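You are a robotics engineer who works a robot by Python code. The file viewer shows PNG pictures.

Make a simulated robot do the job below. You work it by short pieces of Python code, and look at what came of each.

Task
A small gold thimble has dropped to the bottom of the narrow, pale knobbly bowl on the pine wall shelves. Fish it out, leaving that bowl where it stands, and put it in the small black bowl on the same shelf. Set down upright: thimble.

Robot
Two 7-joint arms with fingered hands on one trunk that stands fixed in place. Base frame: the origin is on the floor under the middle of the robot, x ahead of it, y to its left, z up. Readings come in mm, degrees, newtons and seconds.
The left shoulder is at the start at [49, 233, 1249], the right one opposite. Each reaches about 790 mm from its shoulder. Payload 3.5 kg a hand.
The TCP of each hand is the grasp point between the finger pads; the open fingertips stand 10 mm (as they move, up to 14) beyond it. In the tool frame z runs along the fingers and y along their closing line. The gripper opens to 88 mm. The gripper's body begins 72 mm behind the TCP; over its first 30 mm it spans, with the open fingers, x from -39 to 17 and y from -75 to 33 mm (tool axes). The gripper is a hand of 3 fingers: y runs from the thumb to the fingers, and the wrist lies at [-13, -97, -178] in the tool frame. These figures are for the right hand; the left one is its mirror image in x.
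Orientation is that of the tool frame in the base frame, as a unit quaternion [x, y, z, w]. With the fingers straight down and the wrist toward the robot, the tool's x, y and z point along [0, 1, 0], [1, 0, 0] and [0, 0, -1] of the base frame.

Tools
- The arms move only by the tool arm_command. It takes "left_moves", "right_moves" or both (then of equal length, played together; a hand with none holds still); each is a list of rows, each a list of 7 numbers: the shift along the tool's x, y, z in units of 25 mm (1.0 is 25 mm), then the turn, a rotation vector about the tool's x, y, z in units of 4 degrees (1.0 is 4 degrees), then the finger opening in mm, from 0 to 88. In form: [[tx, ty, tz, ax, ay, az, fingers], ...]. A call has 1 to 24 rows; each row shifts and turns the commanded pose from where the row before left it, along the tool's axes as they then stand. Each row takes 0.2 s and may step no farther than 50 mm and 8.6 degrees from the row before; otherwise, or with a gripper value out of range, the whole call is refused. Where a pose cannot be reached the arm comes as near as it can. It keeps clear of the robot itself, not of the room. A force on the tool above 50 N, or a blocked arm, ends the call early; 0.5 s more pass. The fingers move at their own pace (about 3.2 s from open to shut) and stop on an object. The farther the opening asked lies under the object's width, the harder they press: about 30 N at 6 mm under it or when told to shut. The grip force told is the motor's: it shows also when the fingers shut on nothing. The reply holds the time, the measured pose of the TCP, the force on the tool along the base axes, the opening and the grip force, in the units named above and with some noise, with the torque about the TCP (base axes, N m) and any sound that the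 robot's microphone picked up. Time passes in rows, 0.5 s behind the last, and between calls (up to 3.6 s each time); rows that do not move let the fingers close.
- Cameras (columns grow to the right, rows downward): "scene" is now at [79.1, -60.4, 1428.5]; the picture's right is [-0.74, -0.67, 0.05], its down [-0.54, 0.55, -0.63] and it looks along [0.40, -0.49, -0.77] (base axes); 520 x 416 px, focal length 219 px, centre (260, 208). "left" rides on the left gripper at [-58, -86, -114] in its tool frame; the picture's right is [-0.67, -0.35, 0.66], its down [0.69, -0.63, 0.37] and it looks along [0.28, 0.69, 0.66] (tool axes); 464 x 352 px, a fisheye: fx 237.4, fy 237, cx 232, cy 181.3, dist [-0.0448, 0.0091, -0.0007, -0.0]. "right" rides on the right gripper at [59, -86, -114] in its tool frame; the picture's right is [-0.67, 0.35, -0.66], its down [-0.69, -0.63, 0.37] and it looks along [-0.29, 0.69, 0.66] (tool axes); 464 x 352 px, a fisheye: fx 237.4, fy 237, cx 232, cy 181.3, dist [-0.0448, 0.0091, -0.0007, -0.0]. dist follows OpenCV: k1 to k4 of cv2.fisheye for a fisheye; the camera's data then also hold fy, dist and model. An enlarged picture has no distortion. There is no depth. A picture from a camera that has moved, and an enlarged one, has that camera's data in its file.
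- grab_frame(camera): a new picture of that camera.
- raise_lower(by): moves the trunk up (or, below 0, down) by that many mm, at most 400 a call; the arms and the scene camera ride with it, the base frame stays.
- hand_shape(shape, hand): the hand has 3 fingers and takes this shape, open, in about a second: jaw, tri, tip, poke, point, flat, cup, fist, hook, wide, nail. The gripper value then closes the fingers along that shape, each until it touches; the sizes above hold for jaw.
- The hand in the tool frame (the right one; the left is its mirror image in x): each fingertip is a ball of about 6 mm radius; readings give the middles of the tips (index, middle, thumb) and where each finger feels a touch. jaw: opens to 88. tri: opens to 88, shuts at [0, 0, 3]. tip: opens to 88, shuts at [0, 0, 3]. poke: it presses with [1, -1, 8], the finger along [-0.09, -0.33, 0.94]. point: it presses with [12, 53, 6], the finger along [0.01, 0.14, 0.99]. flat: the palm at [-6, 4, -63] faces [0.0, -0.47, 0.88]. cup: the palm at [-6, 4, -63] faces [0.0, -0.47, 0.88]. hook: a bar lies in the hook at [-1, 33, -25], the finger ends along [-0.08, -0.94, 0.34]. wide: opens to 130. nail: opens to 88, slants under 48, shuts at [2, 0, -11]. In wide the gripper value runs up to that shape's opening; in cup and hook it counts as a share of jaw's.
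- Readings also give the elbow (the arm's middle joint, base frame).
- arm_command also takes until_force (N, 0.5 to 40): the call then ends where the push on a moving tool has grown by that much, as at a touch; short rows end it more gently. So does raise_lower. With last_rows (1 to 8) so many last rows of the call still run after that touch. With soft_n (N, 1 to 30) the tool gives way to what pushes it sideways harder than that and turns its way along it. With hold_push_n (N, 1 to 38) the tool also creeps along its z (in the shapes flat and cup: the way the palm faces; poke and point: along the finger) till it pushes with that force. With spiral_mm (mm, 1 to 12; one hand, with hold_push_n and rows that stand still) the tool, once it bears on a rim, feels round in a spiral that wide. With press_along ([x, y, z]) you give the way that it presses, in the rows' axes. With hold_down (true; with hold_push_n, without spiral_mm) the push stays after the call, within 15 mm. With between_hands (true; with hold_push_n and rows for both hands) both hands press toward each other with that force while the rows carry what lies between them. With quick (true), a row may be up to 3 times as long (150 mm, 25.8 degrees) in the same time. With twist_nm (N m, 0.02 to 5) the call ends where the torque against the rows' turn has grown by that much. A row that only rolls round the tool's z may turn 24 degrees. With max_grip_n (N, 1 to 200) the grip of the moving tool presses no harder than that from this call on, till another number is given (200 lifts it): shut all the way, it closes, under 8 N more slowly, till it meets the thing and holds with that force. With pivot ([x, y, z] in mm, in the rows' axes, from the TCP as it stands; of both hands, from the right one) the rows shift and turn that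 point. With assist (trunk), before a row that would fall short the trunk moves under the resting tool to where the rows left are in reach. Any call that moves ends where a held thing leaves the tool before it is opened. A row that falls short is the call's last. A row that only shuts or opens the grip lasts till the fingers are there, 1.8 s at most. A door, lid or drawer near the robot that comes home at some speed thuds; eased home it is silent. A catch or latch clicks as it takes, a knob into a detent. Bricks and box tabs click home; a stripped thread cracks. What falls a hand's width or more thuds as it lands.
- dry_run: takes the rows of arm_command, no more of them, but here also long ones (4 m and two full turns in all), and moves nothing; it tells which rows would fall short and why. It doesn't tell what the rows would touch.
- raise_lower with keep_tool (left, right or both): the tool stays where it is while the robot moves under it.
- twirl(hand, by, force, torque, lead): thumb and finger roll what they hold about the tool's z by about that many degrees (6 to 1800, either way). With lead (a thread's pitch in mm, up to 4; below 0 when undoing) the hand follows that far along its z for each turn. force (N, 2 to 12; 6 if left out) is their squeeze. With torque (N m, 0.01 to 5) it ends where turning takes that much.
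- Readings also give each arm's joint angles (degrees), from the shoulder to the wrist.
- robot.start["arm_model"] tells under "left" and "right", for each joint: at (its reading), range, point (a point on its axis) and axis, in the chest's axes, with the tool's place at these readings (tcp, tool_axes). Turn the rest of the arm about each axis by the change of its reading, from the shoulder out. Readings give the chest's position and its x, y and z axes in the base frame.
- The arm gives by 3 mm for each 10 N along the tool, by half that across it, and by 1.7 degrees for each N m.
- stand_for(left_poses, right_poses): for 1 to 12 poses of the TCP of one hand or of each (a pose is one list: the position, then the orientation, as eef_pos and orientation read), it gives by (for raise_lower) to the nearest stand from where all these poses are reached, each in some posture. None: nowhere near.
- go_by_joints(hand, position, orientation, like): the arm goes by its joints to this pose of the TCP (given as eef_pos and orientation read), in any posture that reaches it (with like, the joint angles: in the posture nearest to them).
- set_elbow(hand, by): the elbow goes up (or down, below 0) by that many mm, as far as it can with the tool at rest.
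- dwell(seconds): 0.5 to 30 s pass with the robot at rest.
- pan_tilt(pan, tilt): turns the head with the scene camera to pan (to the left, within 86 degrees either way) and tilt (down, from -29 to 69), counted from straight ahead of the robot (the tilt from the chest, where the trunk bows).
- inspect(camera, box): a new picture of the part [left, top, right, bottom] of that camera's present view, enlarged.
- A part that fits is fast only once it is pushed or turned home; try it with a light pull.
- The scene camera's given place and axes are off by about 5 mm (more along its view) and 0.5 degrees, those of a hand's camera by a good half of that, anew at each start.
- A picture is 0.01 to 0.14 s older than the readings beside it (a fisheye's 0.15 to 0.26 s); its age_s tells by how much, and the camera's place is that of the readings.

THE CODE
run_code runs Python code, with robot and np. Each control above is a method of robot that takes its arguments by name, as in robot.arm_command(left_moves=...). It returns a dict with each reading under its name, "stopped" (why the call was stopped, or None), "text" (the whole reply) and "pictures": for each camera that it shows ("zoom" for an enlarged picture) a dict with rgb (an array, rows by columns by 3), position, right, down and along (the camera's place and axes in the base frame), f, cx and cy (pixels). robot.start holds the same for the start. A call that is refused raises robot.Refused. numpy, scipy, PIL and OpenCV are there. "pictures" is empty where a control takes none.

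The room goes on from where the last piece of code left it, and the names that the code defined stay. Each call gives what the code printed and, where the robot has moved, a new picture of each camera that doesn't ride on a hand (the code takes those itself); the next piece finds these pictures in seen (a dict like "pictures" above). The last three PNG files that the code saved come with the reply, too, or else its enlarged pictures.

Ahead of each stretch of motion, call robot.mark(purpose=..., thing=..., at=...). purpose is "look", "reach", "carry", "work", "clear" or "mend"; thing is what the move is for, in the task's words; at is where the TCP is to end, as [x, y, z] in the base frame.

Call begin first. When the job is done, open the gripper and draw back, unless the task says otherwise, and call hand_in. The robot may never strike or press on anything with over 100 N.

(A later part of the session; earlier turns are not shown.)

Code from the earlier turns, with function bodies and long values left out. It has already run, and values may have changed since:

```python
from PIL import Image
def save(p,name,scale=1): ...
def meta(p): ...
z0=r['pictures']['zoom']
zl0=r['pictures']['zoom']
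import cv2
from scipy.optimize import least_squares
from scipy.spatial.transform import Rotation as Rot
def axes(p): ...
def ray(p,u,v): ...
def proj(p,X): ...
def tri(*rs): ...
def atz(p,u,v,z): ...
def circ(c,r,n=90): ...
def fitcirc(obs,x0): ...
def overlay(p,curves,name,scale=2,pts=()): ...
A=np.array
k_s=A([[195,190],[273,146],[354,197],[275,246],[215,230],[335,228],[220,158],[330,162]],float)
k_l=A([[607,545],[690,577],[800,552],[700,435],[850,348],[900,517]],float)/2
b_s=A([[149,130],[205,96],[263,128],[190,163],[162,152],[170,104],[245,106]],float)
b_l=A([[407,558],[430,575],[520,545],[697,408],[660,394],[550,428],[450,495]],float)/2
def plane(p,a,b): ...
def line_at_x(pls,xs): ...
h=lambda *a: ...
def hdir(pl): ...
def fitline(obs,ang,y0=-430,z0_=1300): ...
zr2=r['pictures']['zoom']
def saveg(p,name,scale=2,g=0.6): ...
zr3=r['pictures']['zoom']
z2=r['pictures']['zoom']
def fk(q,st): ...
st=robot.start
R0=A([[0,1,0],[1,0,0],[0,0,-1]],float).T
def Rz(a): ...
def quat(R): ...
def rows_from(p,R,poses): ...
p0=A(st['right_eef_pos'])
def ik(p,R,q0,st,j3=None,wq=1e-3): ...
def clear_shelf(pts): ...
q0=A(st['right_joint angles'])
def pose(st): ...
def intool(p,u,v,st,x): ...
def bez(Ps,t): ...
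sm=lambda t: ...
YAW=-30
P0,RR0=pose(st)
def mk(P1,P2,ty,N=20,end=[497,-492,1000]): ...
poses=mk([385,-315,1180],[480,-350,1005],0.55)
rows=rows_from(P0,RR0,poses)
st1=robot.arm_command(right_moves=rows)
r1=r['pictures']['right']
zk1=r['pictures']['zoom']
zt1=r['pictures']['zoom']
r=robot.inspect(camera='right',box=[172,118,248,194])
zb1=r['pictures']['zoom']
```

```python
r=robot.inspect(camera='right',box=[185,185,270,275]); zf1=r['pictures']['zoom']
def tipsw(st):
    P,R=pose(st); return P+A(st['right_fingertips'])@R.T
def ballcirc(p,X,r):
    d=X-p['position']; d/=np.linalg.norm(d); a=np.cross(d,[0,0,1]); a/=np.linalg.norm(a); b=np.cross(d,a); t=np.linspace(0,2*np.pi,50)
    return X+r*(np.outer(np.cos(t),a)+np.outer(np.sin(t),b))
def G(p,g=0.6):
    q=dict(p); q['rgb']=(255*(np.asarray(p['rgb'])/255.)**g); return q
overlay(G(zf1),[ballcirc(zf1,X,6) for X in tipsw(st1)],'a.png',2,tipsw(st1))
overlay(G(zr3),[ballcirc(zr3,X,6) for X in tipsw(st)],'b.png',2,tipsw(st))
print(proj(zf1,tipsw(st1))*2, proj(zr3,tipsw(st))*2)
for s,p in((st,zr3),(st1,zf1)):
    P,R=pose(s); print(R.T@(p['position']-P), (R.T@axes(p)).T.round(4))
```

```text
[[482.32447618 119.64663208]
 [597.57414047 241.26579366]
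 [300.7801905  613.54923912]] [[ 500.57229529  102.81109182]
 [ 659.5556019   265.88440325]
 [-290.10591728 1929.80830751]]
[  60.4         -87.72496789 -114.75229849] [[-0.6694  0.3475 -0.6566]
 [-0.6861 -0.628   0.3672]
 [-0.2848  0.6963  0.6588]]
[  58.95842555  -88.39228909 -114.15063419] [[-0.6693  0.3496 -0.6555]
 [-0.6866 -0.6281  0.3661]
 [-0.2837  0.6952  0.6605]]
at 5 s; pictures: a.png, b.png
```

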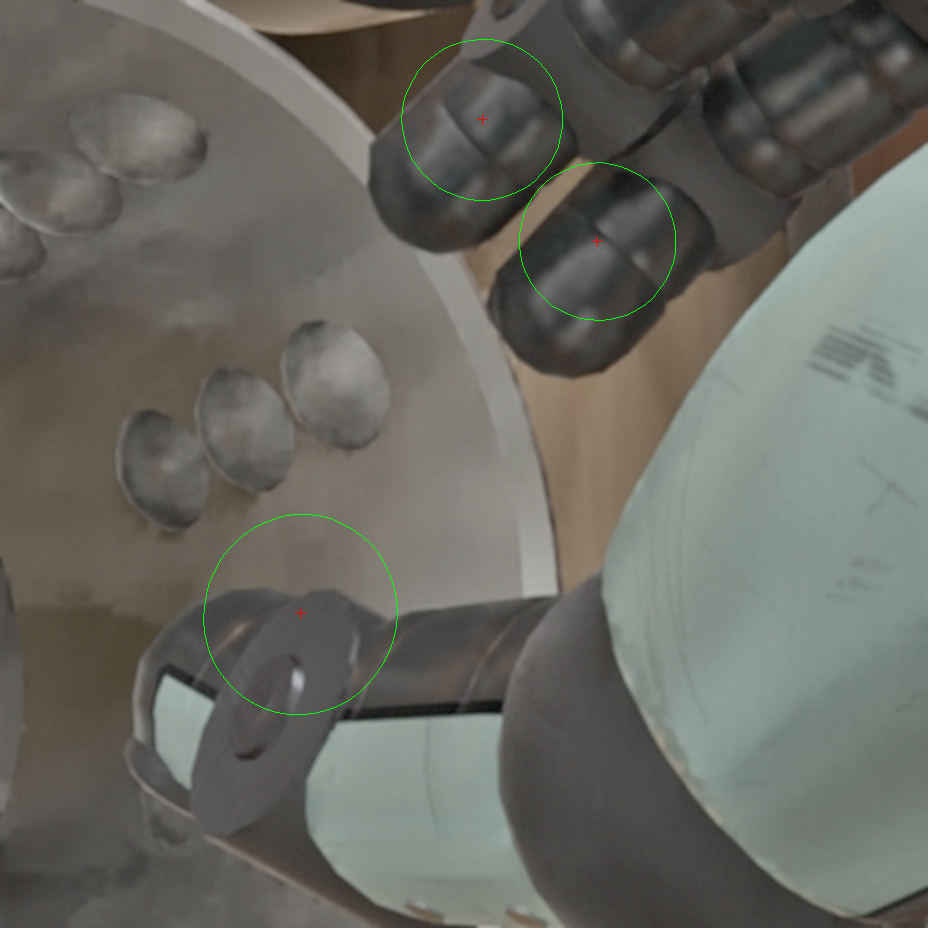

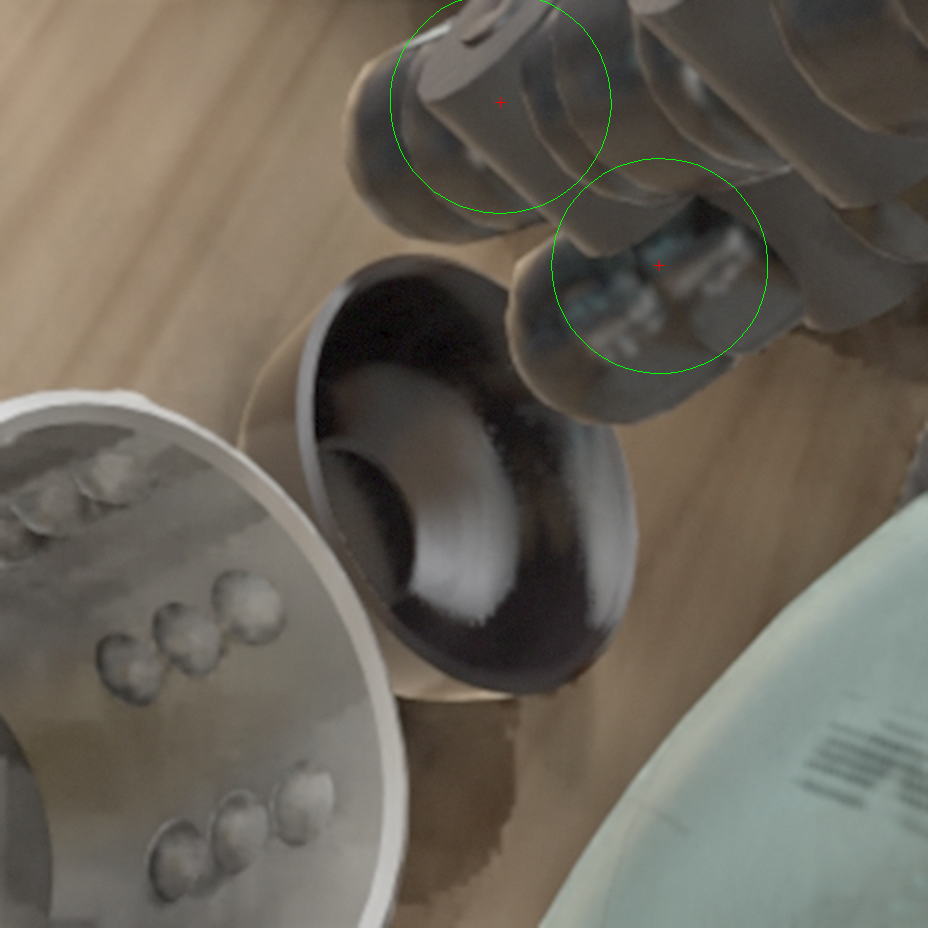

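```python
CT=A([59,-86,-114.]); RCT=A([[-0.6694,0.3486,-0.656],[-0.6863,-0.628,0.3667],[-0.2843,0.6957,0.6597]]).T
U,_,Vt=np.linalg.svd(RCT); RCT=U@Vt
def toolpose(p):
    R=axes(p)@RCT.T; return A(p['position'])-R@CT,R
def corr(p,d):
    q=dict(p); M=axes(p); q['position']=A(p['position'])+M@d[:3]; M=M@Rot.from_rotvec(np.radians(d[3:])).as_matrix()
    q['right'],q['down'],q['along']=M.T; return q
def cres(p,pts,c,r):
    M=axes(p); o=A(p['position']); out=[]
    D=np.c_[(pts[:,0]-p['cx'])/p['f'],(pts[:,1]-p['cy'])/p['f'],np.ones(len(pts))]@M.T
    X=o+D*((c[2]-o[2])/D[:,2])[:,None]
    return (np.hypot(X[:,0]-c[0],X[:,1]-c[1])-r)/np.linalg.norm(A(c)-o)*1000  # mrad
H=lambda L:A(L,float)/2
k_1=H([(215,400),(224,300),(250,225),(300,152),(380,90),(520,55),(600,68),(680,113),(790,250),(822,370),(770,617),(690,703),(560,741),(450,725),(250,565),(225,490)])
k_2=H([(240,380),(255,250),(310,152),(450,85),(560,105),(680,195),(760,320),(799,480),(770,630),(690,730),(580,761),(450,725),(340,635),(270,520)])
fl_1=H([(290,281),(375,257),(460,282),(525,345),(551,440),(535,520),(490,590)])
fl_2=H([(280,325),(350,365),(410,440),(441,540),(440,620)])
b_1=H([(163,320),(185,208),(260,125),(370,96),(480,119),(600,188),(700,292),(780,425),(820,600),(803,705),(620,831),(500,807),(400,752),(300,662),(215,535),(175,425)])
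b_3=H([(297,400),(320,312),(410,254),(490,278),(620,450),(637,550),(610,650),(530,694),(440,668),(370,605),(315,510)])
bf_1=H([(235,482),(300,451),(380,482),(440,555),(459,640),(445,695),(412,717)])
bf_3=H([(322,447),(360,455),(400,495),(416,550),(408,592)])
circs=[('R',zk1,k_1,'k'),('R',zr2,k_2,'k'),('S',z0,k_s,'k'),('L',zl0,k_l,'k'),('R',zk1,fl_1,'kf'),('R',zr2,fl_2,'kf'),
       ('R',zb1,b_1,'b'),('R',zr3,b_3,'b'),('S',z0,b_s,'b'),('L',zl0,b_l,'b'),('R',zb1,bf_1,'bf'),('R',zr3,bf_3,'bf'),
       ('R',zt1,H([(420,320),(360,368),(335,430),(343,503),(384,559),(448,583),(514,570)]),'tb')]
ptsobs=[(zt1,h(595,396)),(zr2,h(343,501))]
tipobs=[(zf1,st1,0,h(447,175)),(zf1,st1,1,h(572,297)),(zf1,st1,2,h(232,688)),(zr3,st,0,h(455,133)),(zr3,st,1,h(615,315))]
def unpack(x):
    d={'R':x[0:6],'L':x[6:12],'S':x[12:18]}
    C={'k':(x[18:21],x[21]),'kf':(np.r_[x[18:20],x[22]],x[23]),'b':(x[24:27],x[27]),'bf':(np.r_[x[24:26],x[28]],x[29]),'tb':(np.r_[x[30:32],x[22]],x[33])}
    return d,C,x[30:33]
def BA(x):
    d,C,T=unpack(x); e=[]
    for k,s in(('R',1),('L',1),('S',1.8)): e+=list(d[k]/(A([2,2,3,.2,.2,.2])*s))
    for k,p,pts,n in circs: e+=list(cres(corr(p,d[k]),pts,*C[n])/2.0)
    for p,uv in ptsobs: e+=list((proj(corr(p,d['R']),T)[0]-uv)/p['f']*1000/1.0)
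    for p,s,i,uv in tipobs:
        P,R=toolpose(p); e+=list((proj(corr(p,d['R']),P+R@A(s['right_fingertips'][i]))[0]-uv)/p['f']*1000/3)
    return A(e)
x0=np.r_[np.zeros(18),497,-492,953,52,877,35,622,-547,915,42,877,18,497,-492,897,9]
def solve(x0):
    o=least_squares(BA,x0); sd=np.sqrt(np.diag(np.linalg.inv(o.jac.T@o.jac)))
    d,C,T=unpack(o.x); print('rms',np.sqrt(np.mean(o.fun**2)),'max',np.abs(o.fun).max())
    for k in d: print(k,d[k].round(2))
    for k in C: print(k,C[k][0].round(1),round(C[k][1],1))
    print('top',T.round(1),'sd',sd[18:].round(1)); return o
o=solve(x0); print(o.fun[-14:].round(1)); print(toolpose(zk1),toolpose(zr2))
d,C,T=unpack(o.x)
overlay(corr(G(zk1),d['R']),[circ(*C[n]) for n in('k','kf','tb')],'a.png',2,[T])
overlay(corr(G(zb1),d['R']),[circ(*C[n]) for n in('b','bf')],'b.png',2)
```

```text
rms 0.778661836439864 max 3.1075946569512904
R [ 2.13 -1.86  1.58  0.11 -0.04  0.24]
L [-0.09 -2.04 -6.64  0.08  0.3  -0.11]
S [-0.52  0.6   2.32  0.02 -0.04  0.16]
k [ 493.5 -487.6  963.6] 50.6
kf [ 493.5 -487.6  894. ] 35.3
b [ 609.6 -536.9  931. ] 41.1
bf [ 609.6 -536.9  898.2] 16.2
tb [ 492.9 -487.8  894. ] 9.4
top [ 492.9 -487.8  915.4] sd [0.5 0.8 1.1 0.2 1.5 0.4 1.3 1.4 1.7 0.3 2.1 0.4 0.5 0.9 1.5 0.3]
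[ 0.  -0.4 -0.1  0.6 -0.6 -0.2 -1.5 -0.2  2.8  0.4 -0.5  0.5 -0.1 -1.1]
(array([ 493.06441803, -489.743995  , 1002.55469467]), array([[ 4.97112981e-01,  8.67685584e-01,  6.41436236e-04],
       [ 8.67667466e-01, -4.97107138e-01,  6.13683696e-03],
       [ 5.64370749e-03, -2.49414796e-03, -9.99980964e-01]])) (array([ 285.07854654, -370.07503891, 1229.0720861 ]), array([[ 4.95411317e-04,  9.99998458e-01, -1.68501359e-03],
       [ 9.99999837e-01, -4.95890928e-04, -2.84227432e-04],
       [-2.85062576e-04, -1.68487251e-03, -9.99998540e-01]]))
at 5 s; pictures: a.png, b.png
```

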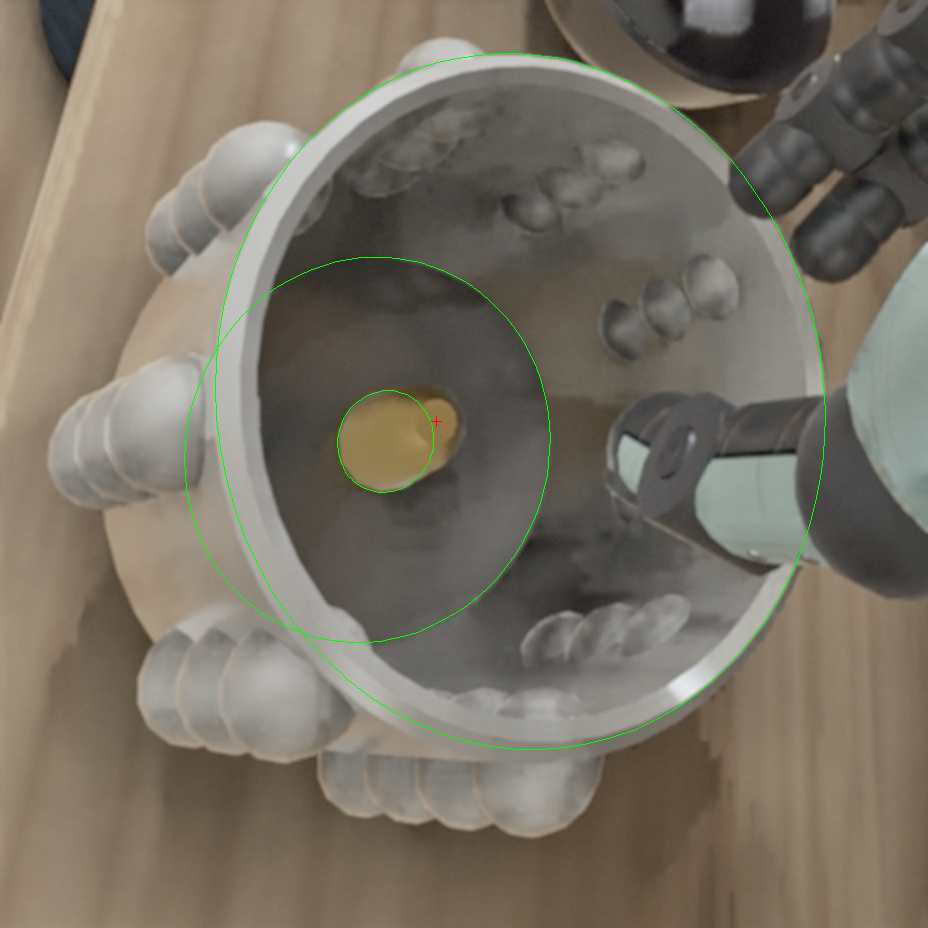

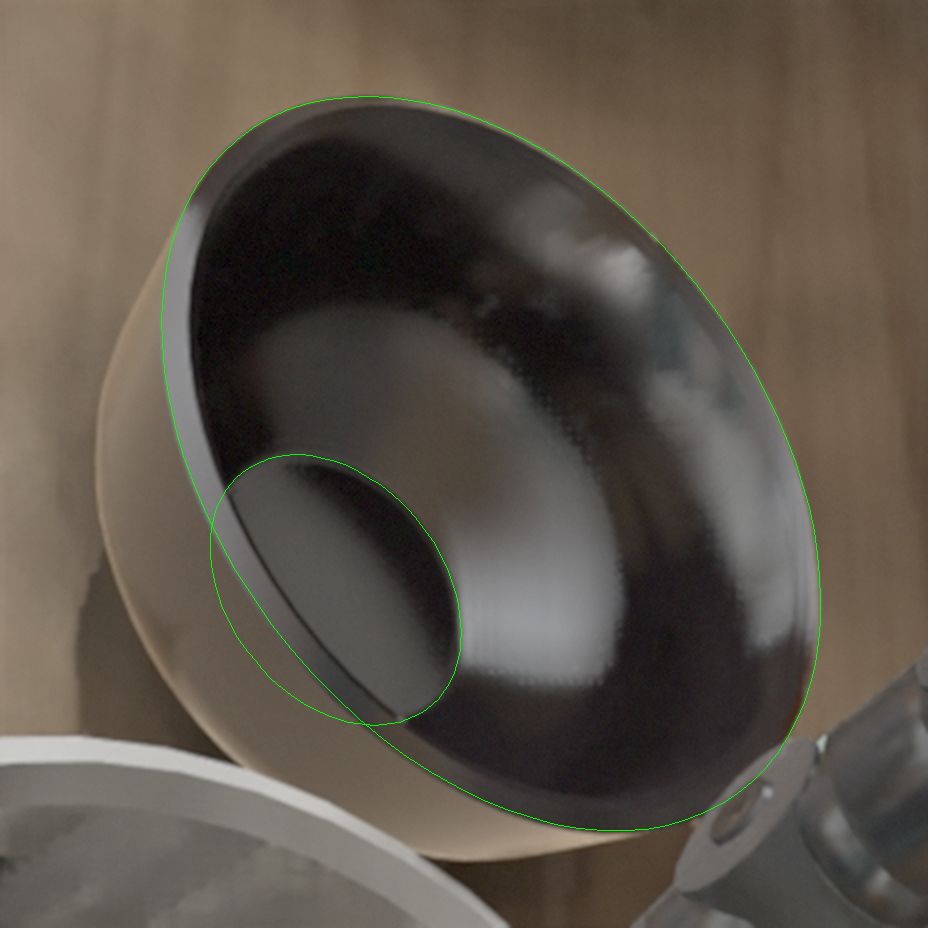

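```python
def rect(p,c,z,half=75,s=6):
    g=np.arange(-half,half,1/s); X,Y=np.meshgrid(c[0]+g,c[1]-g)
    uv=proj(p,np.c_[X.ravel(),Y.ravel(),np.full(X.size,z)]).reshape(*X.shape,2).astype(np.float32)-0.5
    return cv2.remap(np.asarray(p['rgb']).astype(np.uint8),uv[...,0],uv[...,1],cv2.INTER_CUBIC)
pk=corr(G(zk1),d['R']); ck=C['k'][0]
im=rect(pk,ck,ck[2])
for rr in (40,44,47): cv2.circle(im,(450,450),rr*6,(0,255,0),1)
Image.fromarray(im).save('a.png')
def oncyl(p,uv,c,r,far):
    o_,d_=ray(p,*uv); a=d_[:2]@d_[:2]; b=2*d_[:2]@(o_[:2]-c[:2]); cc=((o_[:2]-c[:2])**2).sum()-r*r
    t=(-b+(1 if far else -1)*np.sqrt(max(b*b-4*a*cc,0)))/(2*a); X=o_+t*d_
    return round(np.degrees(np.arctan2(X[1]-c[1],X[0]-c[0])),1),round(X[2],1)
for uv in((711,287),(665,308),(623,330),(612,160),(570,188),(532,212),(655,625),(603,630),(553,640),(455,122)): print('in',oncyl(pk,h(*uv),ck,46,True))
for uv in((178,425),(288,695),(258,175)): print('out',oncyl(pk,h(*uv),ck,53,False))
r=robot.inspect(camera='right',box=[195,125,365,295]); zh1=r['pictures']['zoom']; saveg(zh1,'b.png')
r=robot.grab_frame(camera='left'); l1=r['pictures']['left']; saveg(l1,'c.png',2,0.8)
```

```text
in (np.float64(-59.3), np.float64(944.7))
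in (np.float64(-59.7), np.float64(929.0))
in (np.float64(-60.8), np.float64(913.0))
in (np.float64(-19.6), np.float64(946.2))
in (np.float64(-20.3), np.float64(930.1))
in (np.float64(-20.7), np.float64(914.5))
in (np.float64(-139.5), np.float64(942.5))
in (np.float64(-139.5), np.float64(926.4))
in (np.float64(-141.3), np.float64(911.3))
in (np.float64(18.9), np.float64(944.0))
out (np.float64(104.3), np.float64(956.5))
out (np.float64(144.6), np.float64(950.2))
out (np.float64(69.5), np.float64(963.4))
at 5 s; pictures: a.png, b.png, c.png
```

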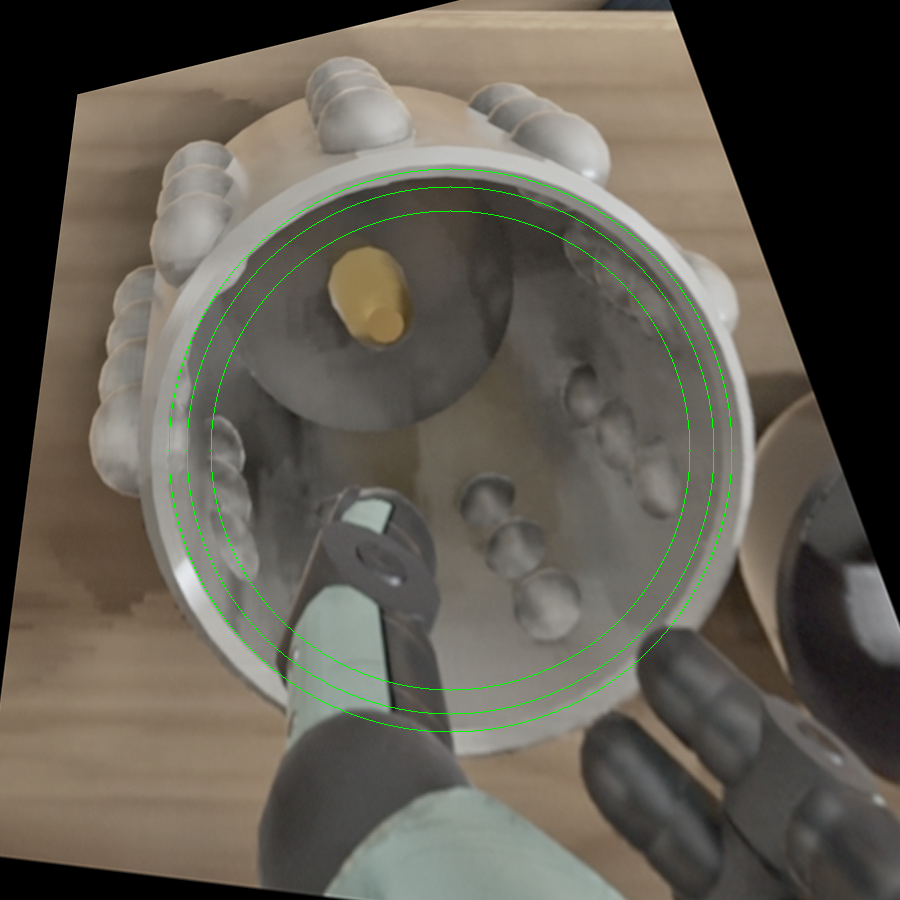

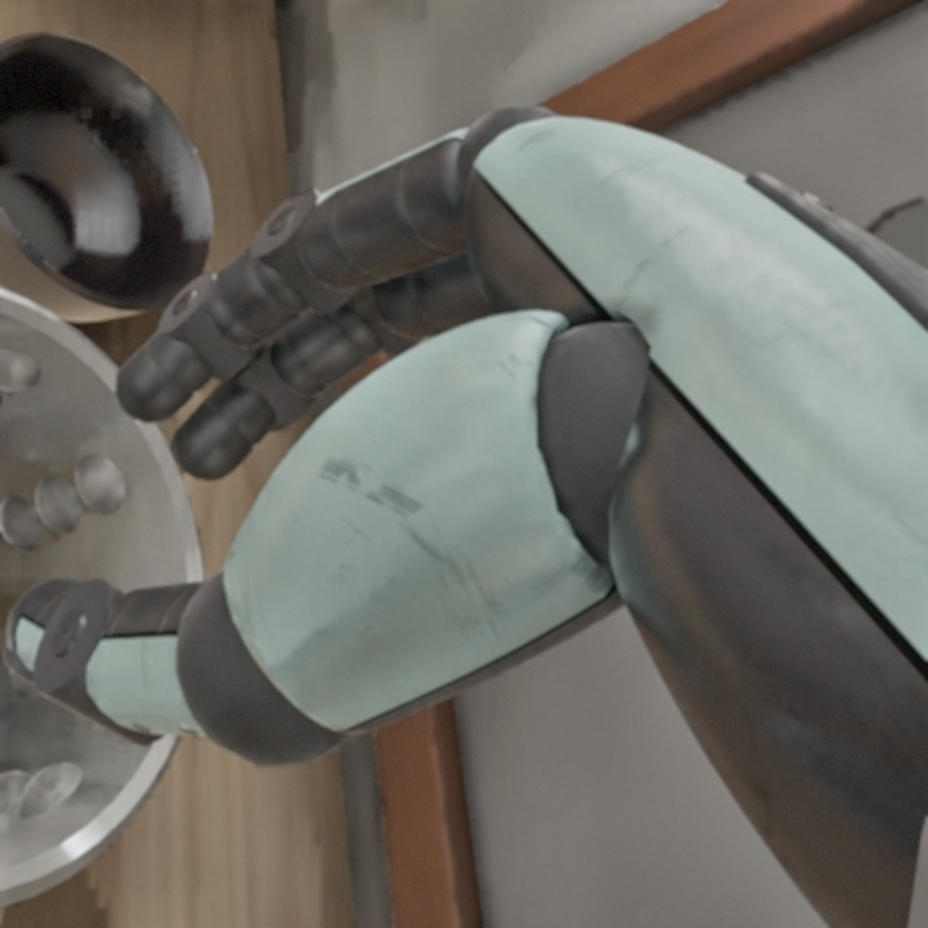

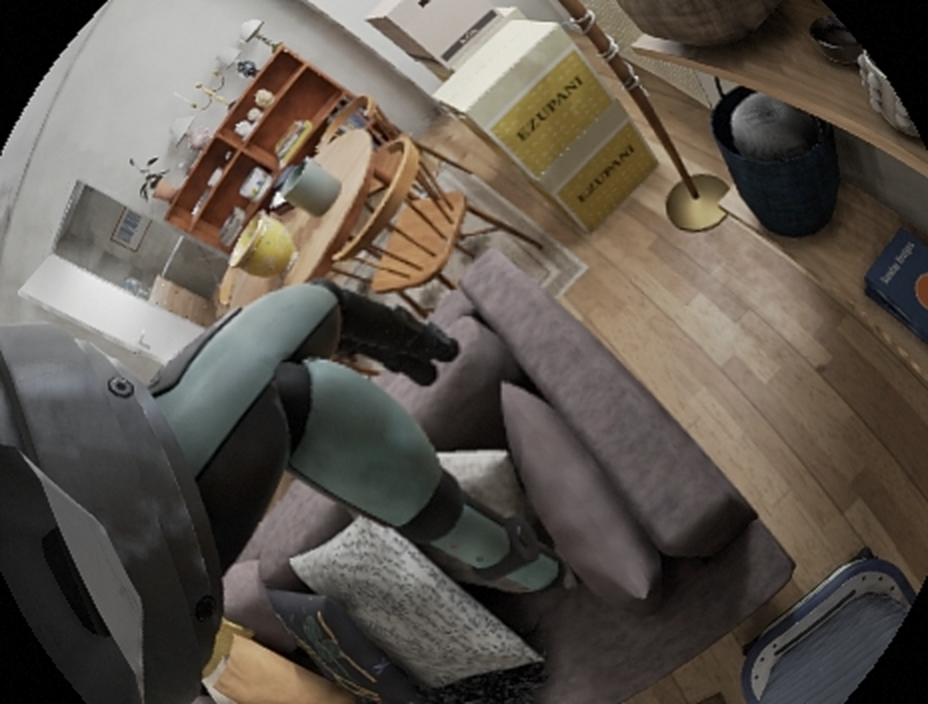

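```python
def tray(p,uv,Pt,Rt):
    o_,d_=ray(p,*uv); return Rt.T@(o_-Pt),Rt.T@d_
Pt1,Rt1=toolpose(zh1); Pt0,Rt0=toolpose(zr2)
ph=corr(zh1,d['R']); ps=corr(z2,d['S'])
def cone(p,pts):
    D=A([ray(p,*q)[1] for q in pts]); n=np.linalg.lstsq(D,np.ones(len(D)),rcond=None)[0]; c=1/np.linalg.norm(n); return n*c,np.sqrt(1-c*c)
ax_,s_=cone(ph,H([(178,655),(190,605),(190,710),(225,748),(265,766),(310,758),(340,738)]))
o_=Rt1.T@(ph['position']-Pt1); a_=Rt1.T@ax_
for x in(-2,0,2,4): t=(x-o_[0])/a_[0]; print('thumb mcp',(o_+t*a_).round(1),round(t*s_,1))
print(tri((o_,a_),tray(ps,h(657,512),Pt0,Rt0)))
def onx(r_,x): return (r_[0]+r_[1]*(x-r_[0][0])/r_[1][0]).round(1)
for n,uv,xs in(('pip screw',(281,221),(13,15,17)),('dip screw',(184,303),(11,13)),('thumb ip screw',(68,634),(7,9))):
    print(n,[onx(tray(ph,h(*uv),Pt1,Rt1),x) for x in xs])
print('open dip screw',tri(tray(corr(zr3,d['R']),h(488,22),Pt0,Rt0),tray(ps,h(288,538),Pt0,Rt0)))
print('scene tips',proj(ps,Pt0+A(st['right_fingertips'])@Rt0.T)*2)
# knob at 140 deg
pa=corr(zk1,d['R']); pb=corr(zr2,d['R'])
a1,s1=cone(pa,H([(222,700),(232,660),(250,632),(232,735),(260,757),(290,762),(325,748),(350,720)]))
a2,s2=cone(pb,H([(153,515),(165,472),(205,448),(238,460),(165,555),(210,578),(245,568),(256,535)]))
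X,e=tri((pa['position'],a1),(pb['position'],a2)); print('knob',X,e,np.hypot(*(X-ck)[:2]),np.degrees(np.arctan2(X[1]-ck[1],X[0]-ck[0])),s1*np.linalg.norm(X-pa['position']),s2*np.linalg.norm(X-pb['position']))
overlay(G(pa),[ballcirc(pa,X,s1*np.linalg.norm(X-pa['position'])),circ(ck-[0,0,3],45)],'a.png')
```

```text
thumb mcp [ -2.  -30.7 -39.2] 9.6
thumb mcp [  0.  -32.4 -41.7] 9.3
thumb mcp [  2.  -34.2 -44.2] 8.9
thumb mcp [  4.  -35.9 -46.7] 8.6
(array([ -6.11337409, -28.00425354, -34.06189525]), [0.7435351417771774, 0.7435351417771879])
pip screw [array([ 13. ,  32.9, -28.9]), array([ 15. ,  27.8, -32.7]), array([ 17. ,  22.7, -36.5])]
dip screw [array([11. , 28.5, -7.9]), array([ 13. ,  23.8, -12.5])]
thumb ip screw [array([  7. , -29.7, -14.4]), array([  9. , -31.7, -18.3])]
open dip screw (array([10.17805314, 45.50539699, -8.06708231]), [0.28964296618964275, 0.289642966189616])
scene tips [[290.80468108 568.2783471 ]
 [328.9507899  548.23224215]
 [693.20475007 741.56440899]]
knob [ 451.63169813 -456.22284367  953.36217737] [0.3377886456238096, 0.33778864562390004] 52.32529911357449 143.16824259076023 8.367661633999207 8.195241898528128
at 5 s; pictures: a.png
```

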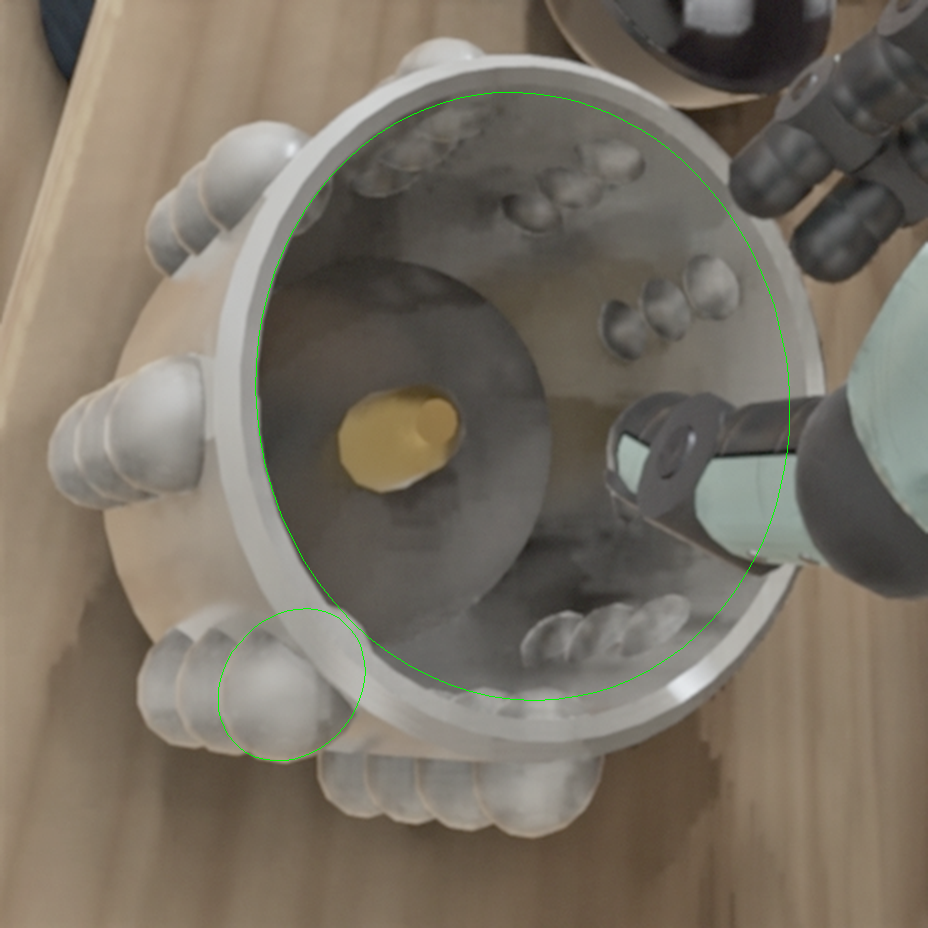

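```python
Rg=Rz(-20)@R0@Rot.from_euler('x',2.5,degrees=True).as_matrix()
from scipy.spatial.transform import Slerp
def slerp(Ra,Rb,t): return Ra@Rot.from_rotvec(Rot.from_matrix(Ra.T@Rb).as_rotvec()*t).as_matrix()
goff=A([-1.5,0.6,3])
Pg=A([T[0],T[1],904.5])-Rg@goff; print(Pg)
Pm=A([Pg[0],Pg[1],945.])
N=8; poses=[]
for i in range(1,N+1):
    t=sm(i/N); u=sm(i/(N-2))
    poses.append((np.r_[Pt1[:2]+(Pm-Pt1)[:2]*u,Pt1[2]+(Pm[2]-Pt1[2])*t],slerp(Rt1,Rg,u),26.5))
rows=rows_from(Pt1,Rt1,poses)
print(robot.dry_run(right_moves=rows)['text'])
robot.mark(purpose='reach',thing='thimble',at=Pg.round(1).tolist())
st2=robot.arm_command(right_moves=rows)
def show(s): print(s['stopped']); print('\n'.join(l for l in s['text'].split('\n') if not l.startswith(('left','chest axes','head','trunk'))))
show(st2)
r=robot.grab_frame(camera='right'); r2=r['pictures']['right']; saveg(r2,'a.png',2,0.8); print(toolpose(r2))
def zoomat(X,half,p):
    u,v=proj(corr(p,d['R']),A(X,float))[0]; 
    return robot.inspect(camera='right',box=[int(u-half),int(v-half),int(u+half),int(min(v+half,352))])['pictures']['zoom']
zk2=zoomat(ck,105,r2); zt2=zoomat(T-[0,0,8],32,r2); zb2=zoomat(C['b'][0]-[0,0,8],44,r2)
overlay(corr(G(zk2),d['R']),[circ(*C[n]) for n in('k','kf','tb')],'b.png',2,[T])
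overlay(corr(G(zt2),d['R']),[circ(*C[n]) for n in('k','kf','tb')],'c.png',2,[T])
```

```text
[ 492.97849015 -486.2739525   907.5233163 ]
every row is in reach
right fingertips at the last pose, as now bent (base frame): [[517.0, -491.0, 940.0], [512.0, -504.0, 940.0], [476.0, -481.0, 943.0]]
None
time_s: 7.1
right_eef_pos: [494.7, -488.4, 943.8]
right_orientation: [0.821, 0.57, -0.012, -0.016]
right_contact_force: [-0.4, -0.3, 0.0]
right_moment: [-0.02, -0.04, -0.04]
right_width: 24.4
right_finger_force: 0.1
right_shape: jaw
right_fingertips: [[5.9, 19.1, 3.1], [-8.6, 17.2, 2.7], [0.5, -19.5, 3.7]]
right_touch: [-, [-9.7, 43.0, -18.2], -]
right_joint angles: [100.0, 11.7, 134.5, 94.6, 110.5, 62.7, 77.0]
right_elbow: [350.9, -215.6, 1256.0]
right joints allow a turn about the tool's z of: [30.0, -100.0]
chest position: [-8.1, -1.1, 1226.8]
(array([ 493.05409777, -487.38815688,  943.90437768]), array([[ 0.35035213,  0.93590589, -0.03651783],
       [ 0.93661319, -0.35020959,  0.010439  ],
       [-0.00301897, -0.03786041, -0.99927848]]))
at 7 s; pictures: scene, a.png, b.png, c.png
```

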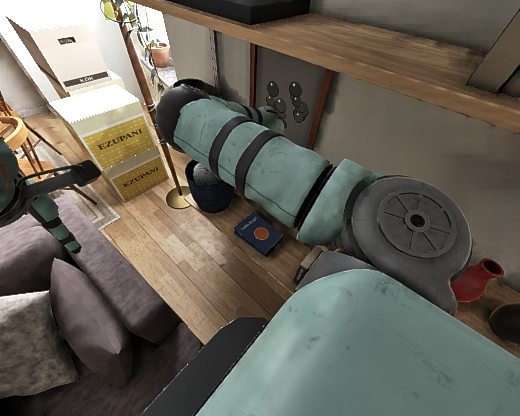

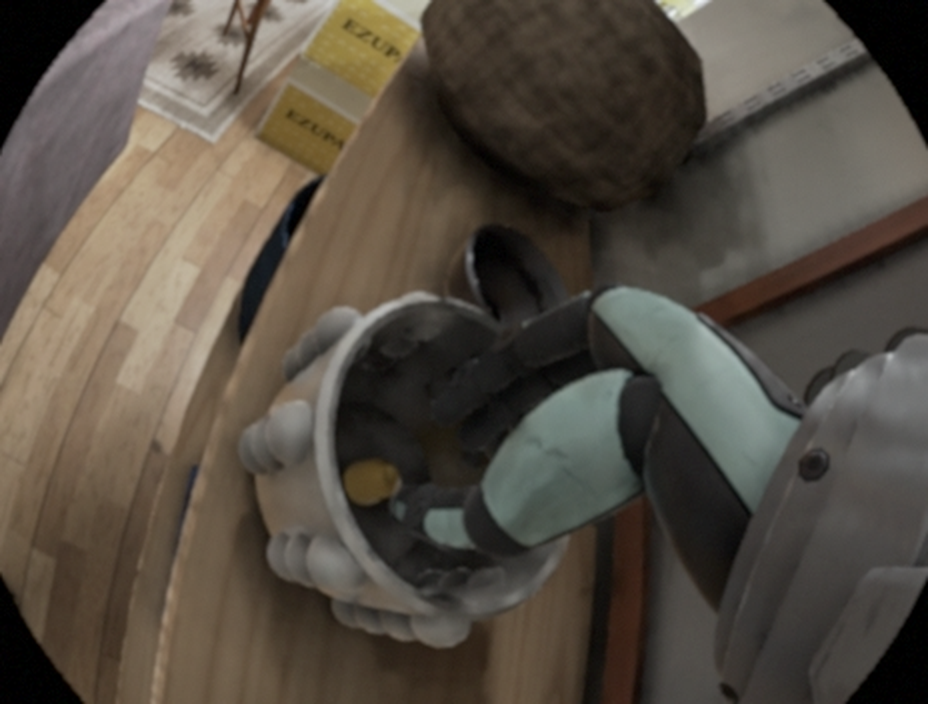

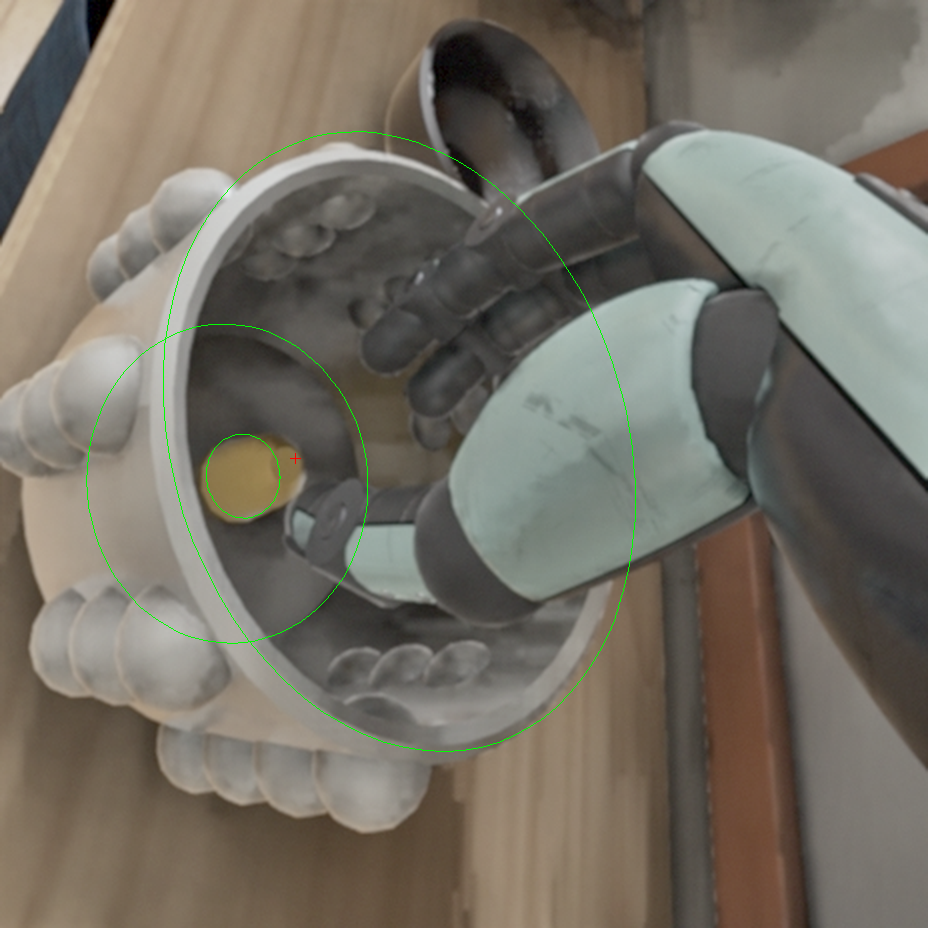

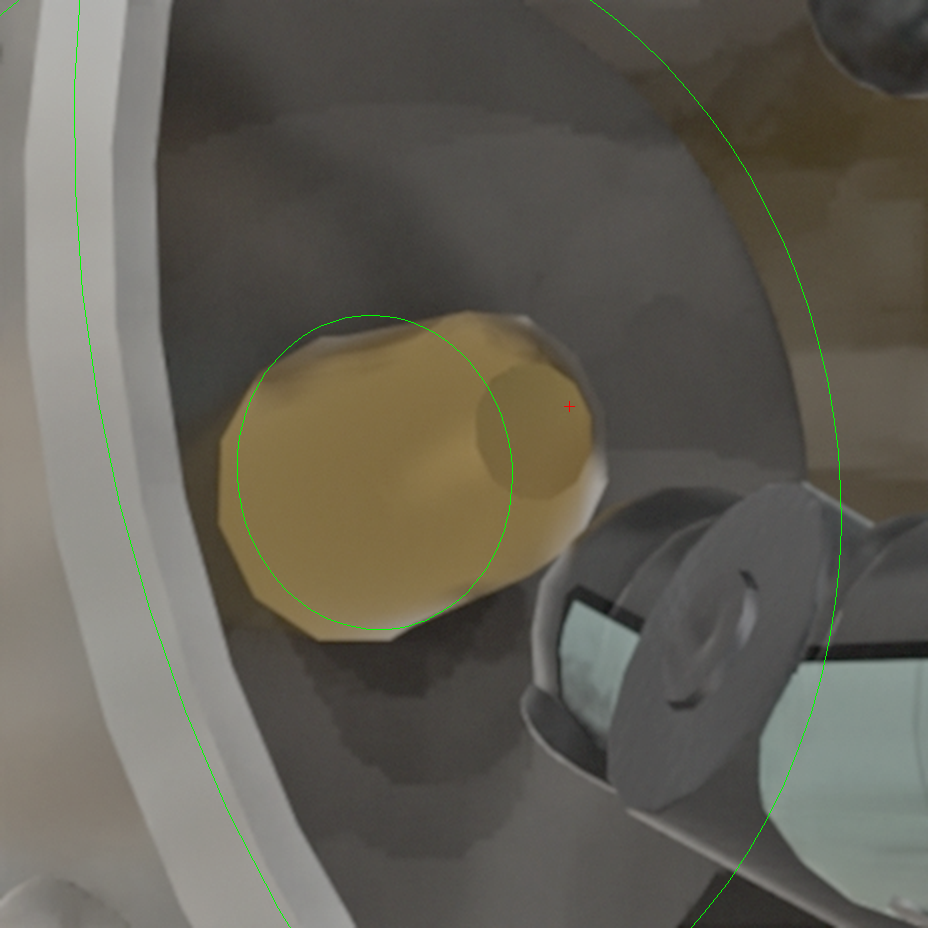

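```python
saveg(zk2,'a.png'); saveg(zb2,'b.png')
r=robot.inspect(camera='left',box=[415,10,464,75]); zl2=r['pictures']['zoom']; print(r['text'])
overlay(corr(G(zl2),d['L']),[circ(*C[n]) for n in('k','b')],'c.png',2)
```

```text
1.32 times; it has an f, cx and cy of its own
at 7 s; pictures: a.png, b.png, c.png
```

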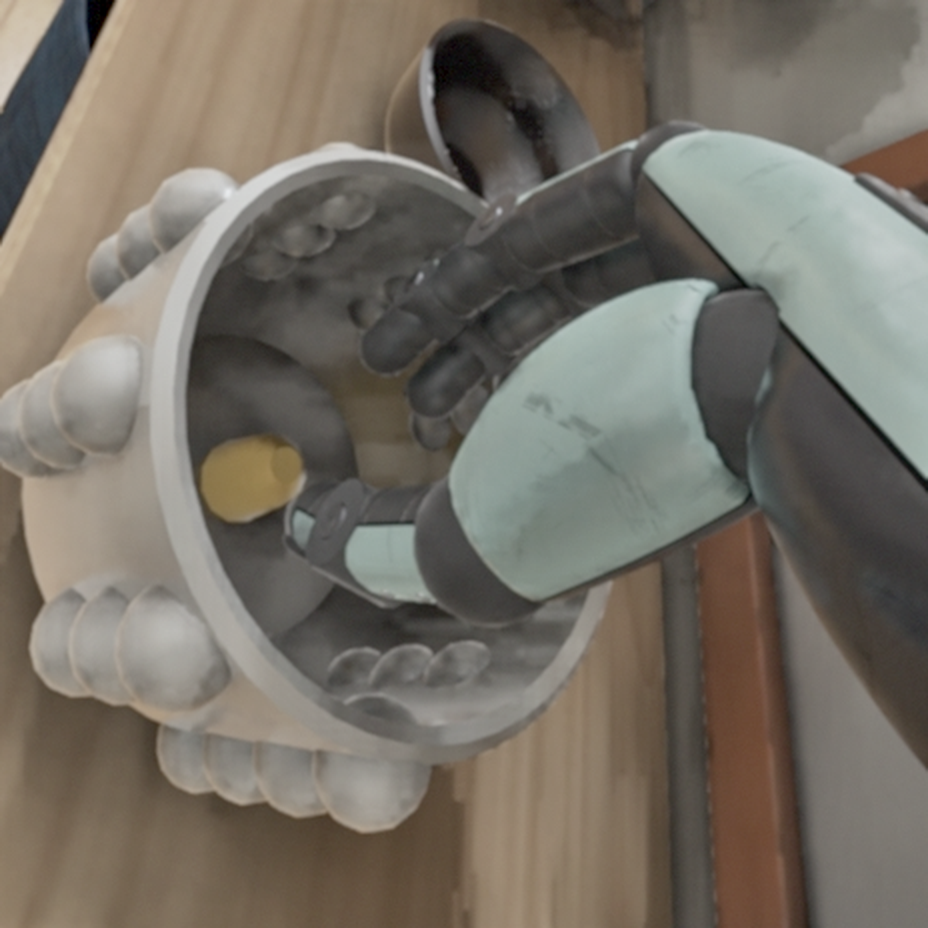

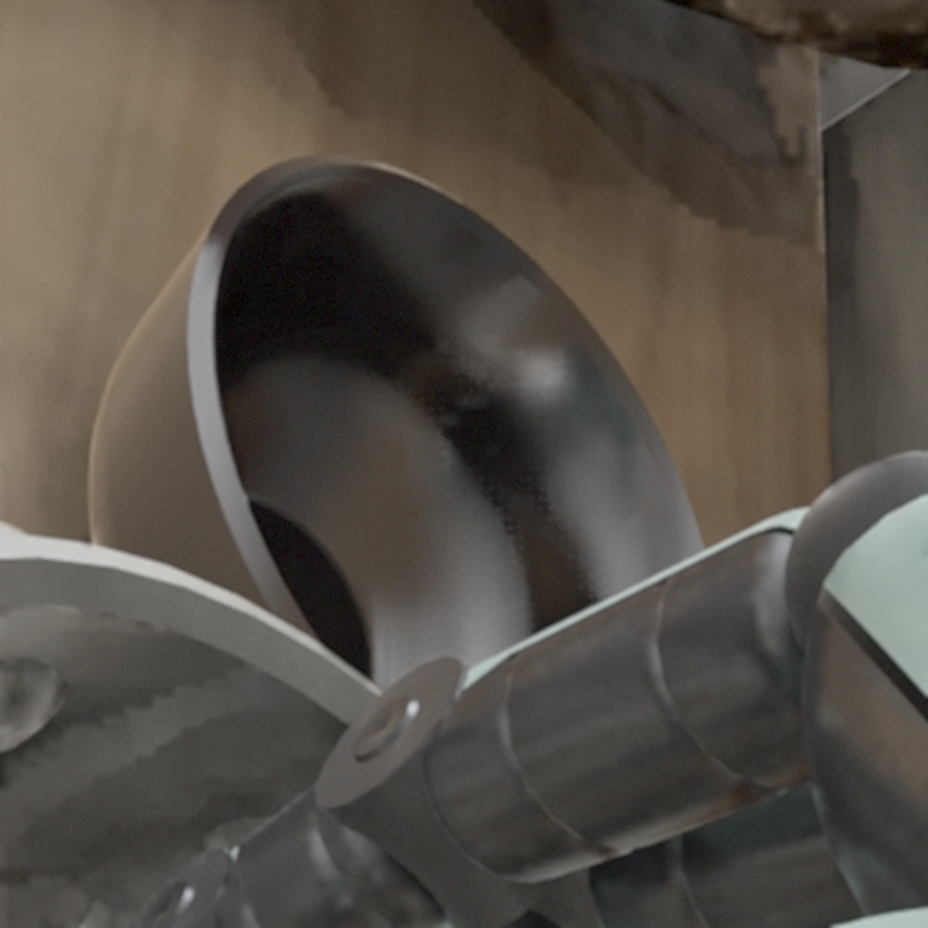

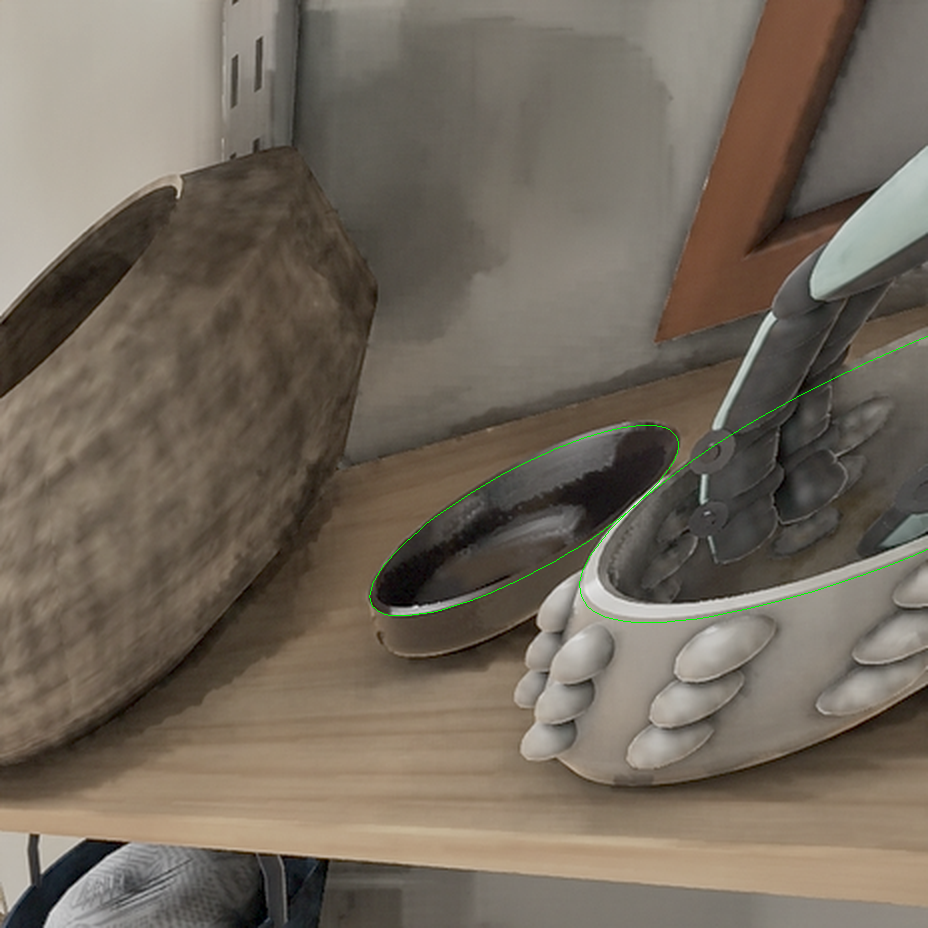

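```python
k_3=H([(150,420),(160,320),(195,237),(240,187),(330,150),(390,155),(450,181),(600,590),(560,670),(510,722),(440,745),(370,736),(300,700),(230,640),(185,565),(160,490)])
fl_3=H([(195,337),(225,335),(290,358),(335,410),(357,475),(320,605),(280,635)])
b_2=H([(188,340),(205,245),(255,178),(330,156),(390,168),(470,212),(550,282),(630,385),(700,535),(200,440),(235,545),(265,605)])
bf_2=H([(250,500),(290,515),(340,570),(371,660)])
circs+= [('R',zk2,k_3,'k'),('R',zk2,fl_3,'kf'),('R',zb2,b_2,'b'),('R',zb2,bf_2,'bf'),
  ('R',zt2,H([(320,338),(258,374),(220,443),(219,524),(255,600),(318,641),(390,641)]),'tb'),
  ('R',zt2,H([(40,0),(25,160),(28,350),(57,545),(108,730),(190,920)]),'k'),('R',zt2,H([(680,135),(750,260),(790,370),(806,470)]),'kf')]
ptsobs.append((zt2,h(534,431)))
o=solve(o.x); d,C,T=unpack(o.x); print(o.fun[-16:].round(1))
# the same, with the far first view free to be a little off
def BA2(y):
    x=y[:34]; d,C,T=unpack(x); e=list(y[34:40]/A([2,2,2,.3,.3,.3]))
    for k,s in(('R',1),('L',1.5),('S',1.8)): e+=list(d[k]/(A([2,2,3,.2,.2,.2])*s))
    dd=lambda k,p: d[k]+(y[34:40] if (k=='R' and p['position'][2]>1300) else 0)
    for k,p,pts,n in circs: e+=list(cres(corr(p,dd(k,p)),pts,*C[n])/2.0)
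    for p,uv in ptsobs: e+=list((proj(corr(p,dd('R',p)),T)[0]-uv)/p['f']*1000/1.0)
    for p,s,i,uv in tipobs:
        P,R=toolpose(p); e+=list((proj(corr(p,d['R']),P+R@A(s['right_fingertips'][i]))[0]-uv)/p['f']*1000/3)
    return A(e)
def solve2(y0):
    o2=least_squares(BA2,y0); d,C,T=unpack(o2.x[:34]); print('rms',np.sqrt(np.mean(o2.fun**2)),o2.x[34:].round(2))
    for k in d: print(k,d[k].round(2))
    for k in C: print(k,C[k][0].round(1),round(C[k][1],1))
    print('top',T.round(1)); return o2
o2=solve2(np.r_[o.x,np.zeros(6)]); d,C,T=unpack(o2.x[:34]); ck=C['k'][0]
Pt2,Rt2=toolpose(r2); X=Pt2+Rt2@A([-9.7,43,-18.2]); print('touch',X,np.hypot(*(X-ck)[:2]))
print('bowl in tool',Rt2.T@(ck-Pt2),'thimble',Rt2.T@(T-Pt2))
overlay(corr(G(zk2),d['R']),[circ(*C[n]) for n in('k','kf','tb','b')]+[circ(ck-[0,0,3],46)],'b.png',2,[T])
```

```text
rms 1.499948690743225 max 4.141245946246119
R [ 2.94 -3.67 -0.06 -0.46 -0.24  0.46]
L [-1.31  2.77 -3.33  0.09  0.16 -0.1 ]
S [ 0.93  7.57 -8.31  0.01 -0.02  0.22]
k [ 495.6 -492.1  953.9] 53.4
kf [ 495.6 -492.1  879.9] 37.3
b [ 620.5 -547.6  916. ] 43.8
bf [ 620.5 -547.6  880.5] 17.3
tb [ 494.7 -492.4  879.9] 9.9
top [ 494.7 -492.4  903.2] sd [0.4 0.5 0.8 0.2 1.  0.3 0.7 0.8 0.9 0.2 1.  0.3 0.5 0.6 1.  0.2]
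[ 0.9 -0.9 -2.3  2.   0.2 -0.3 -0.8 -0.2 -1.8 -0.5  3.1 -0.  -0.9  0.5
 -0.5 -1.5]
rms 1.3025186897153507 [ -3.46   3.78 -10.92   0.05   0.56  -0.02]
R [ 3.38 -1.91  2.41  0.07 -0.44  0.38]
L [-3.33  6.27 -3.88  0.04  0.13 -0.24]
S [  1.86   8.99 -10.55   0.02  -0.08   0.19]
k [ 497.4 -494.5  950.5] 54.0
kf [ 497.4 -494.5  875.7] 37.8
b [ 623.9 -549.2  913.1] 44.2
bf [ 623.9 -549.2  877.4] 17.5
tb [ 496.7 -494.8  875.7] 10.0
top [ 496.7 -494.8  899.1]
touch [ 530.56425977 -511.72230716  960.4925324 ] 37.323640356087544
bowl in tool [-5.15111854  6.357097   -6.7770912 ] thimble [-5.52466086  7.682994   44.59062262]
at 7 s; pictures: b.png
```

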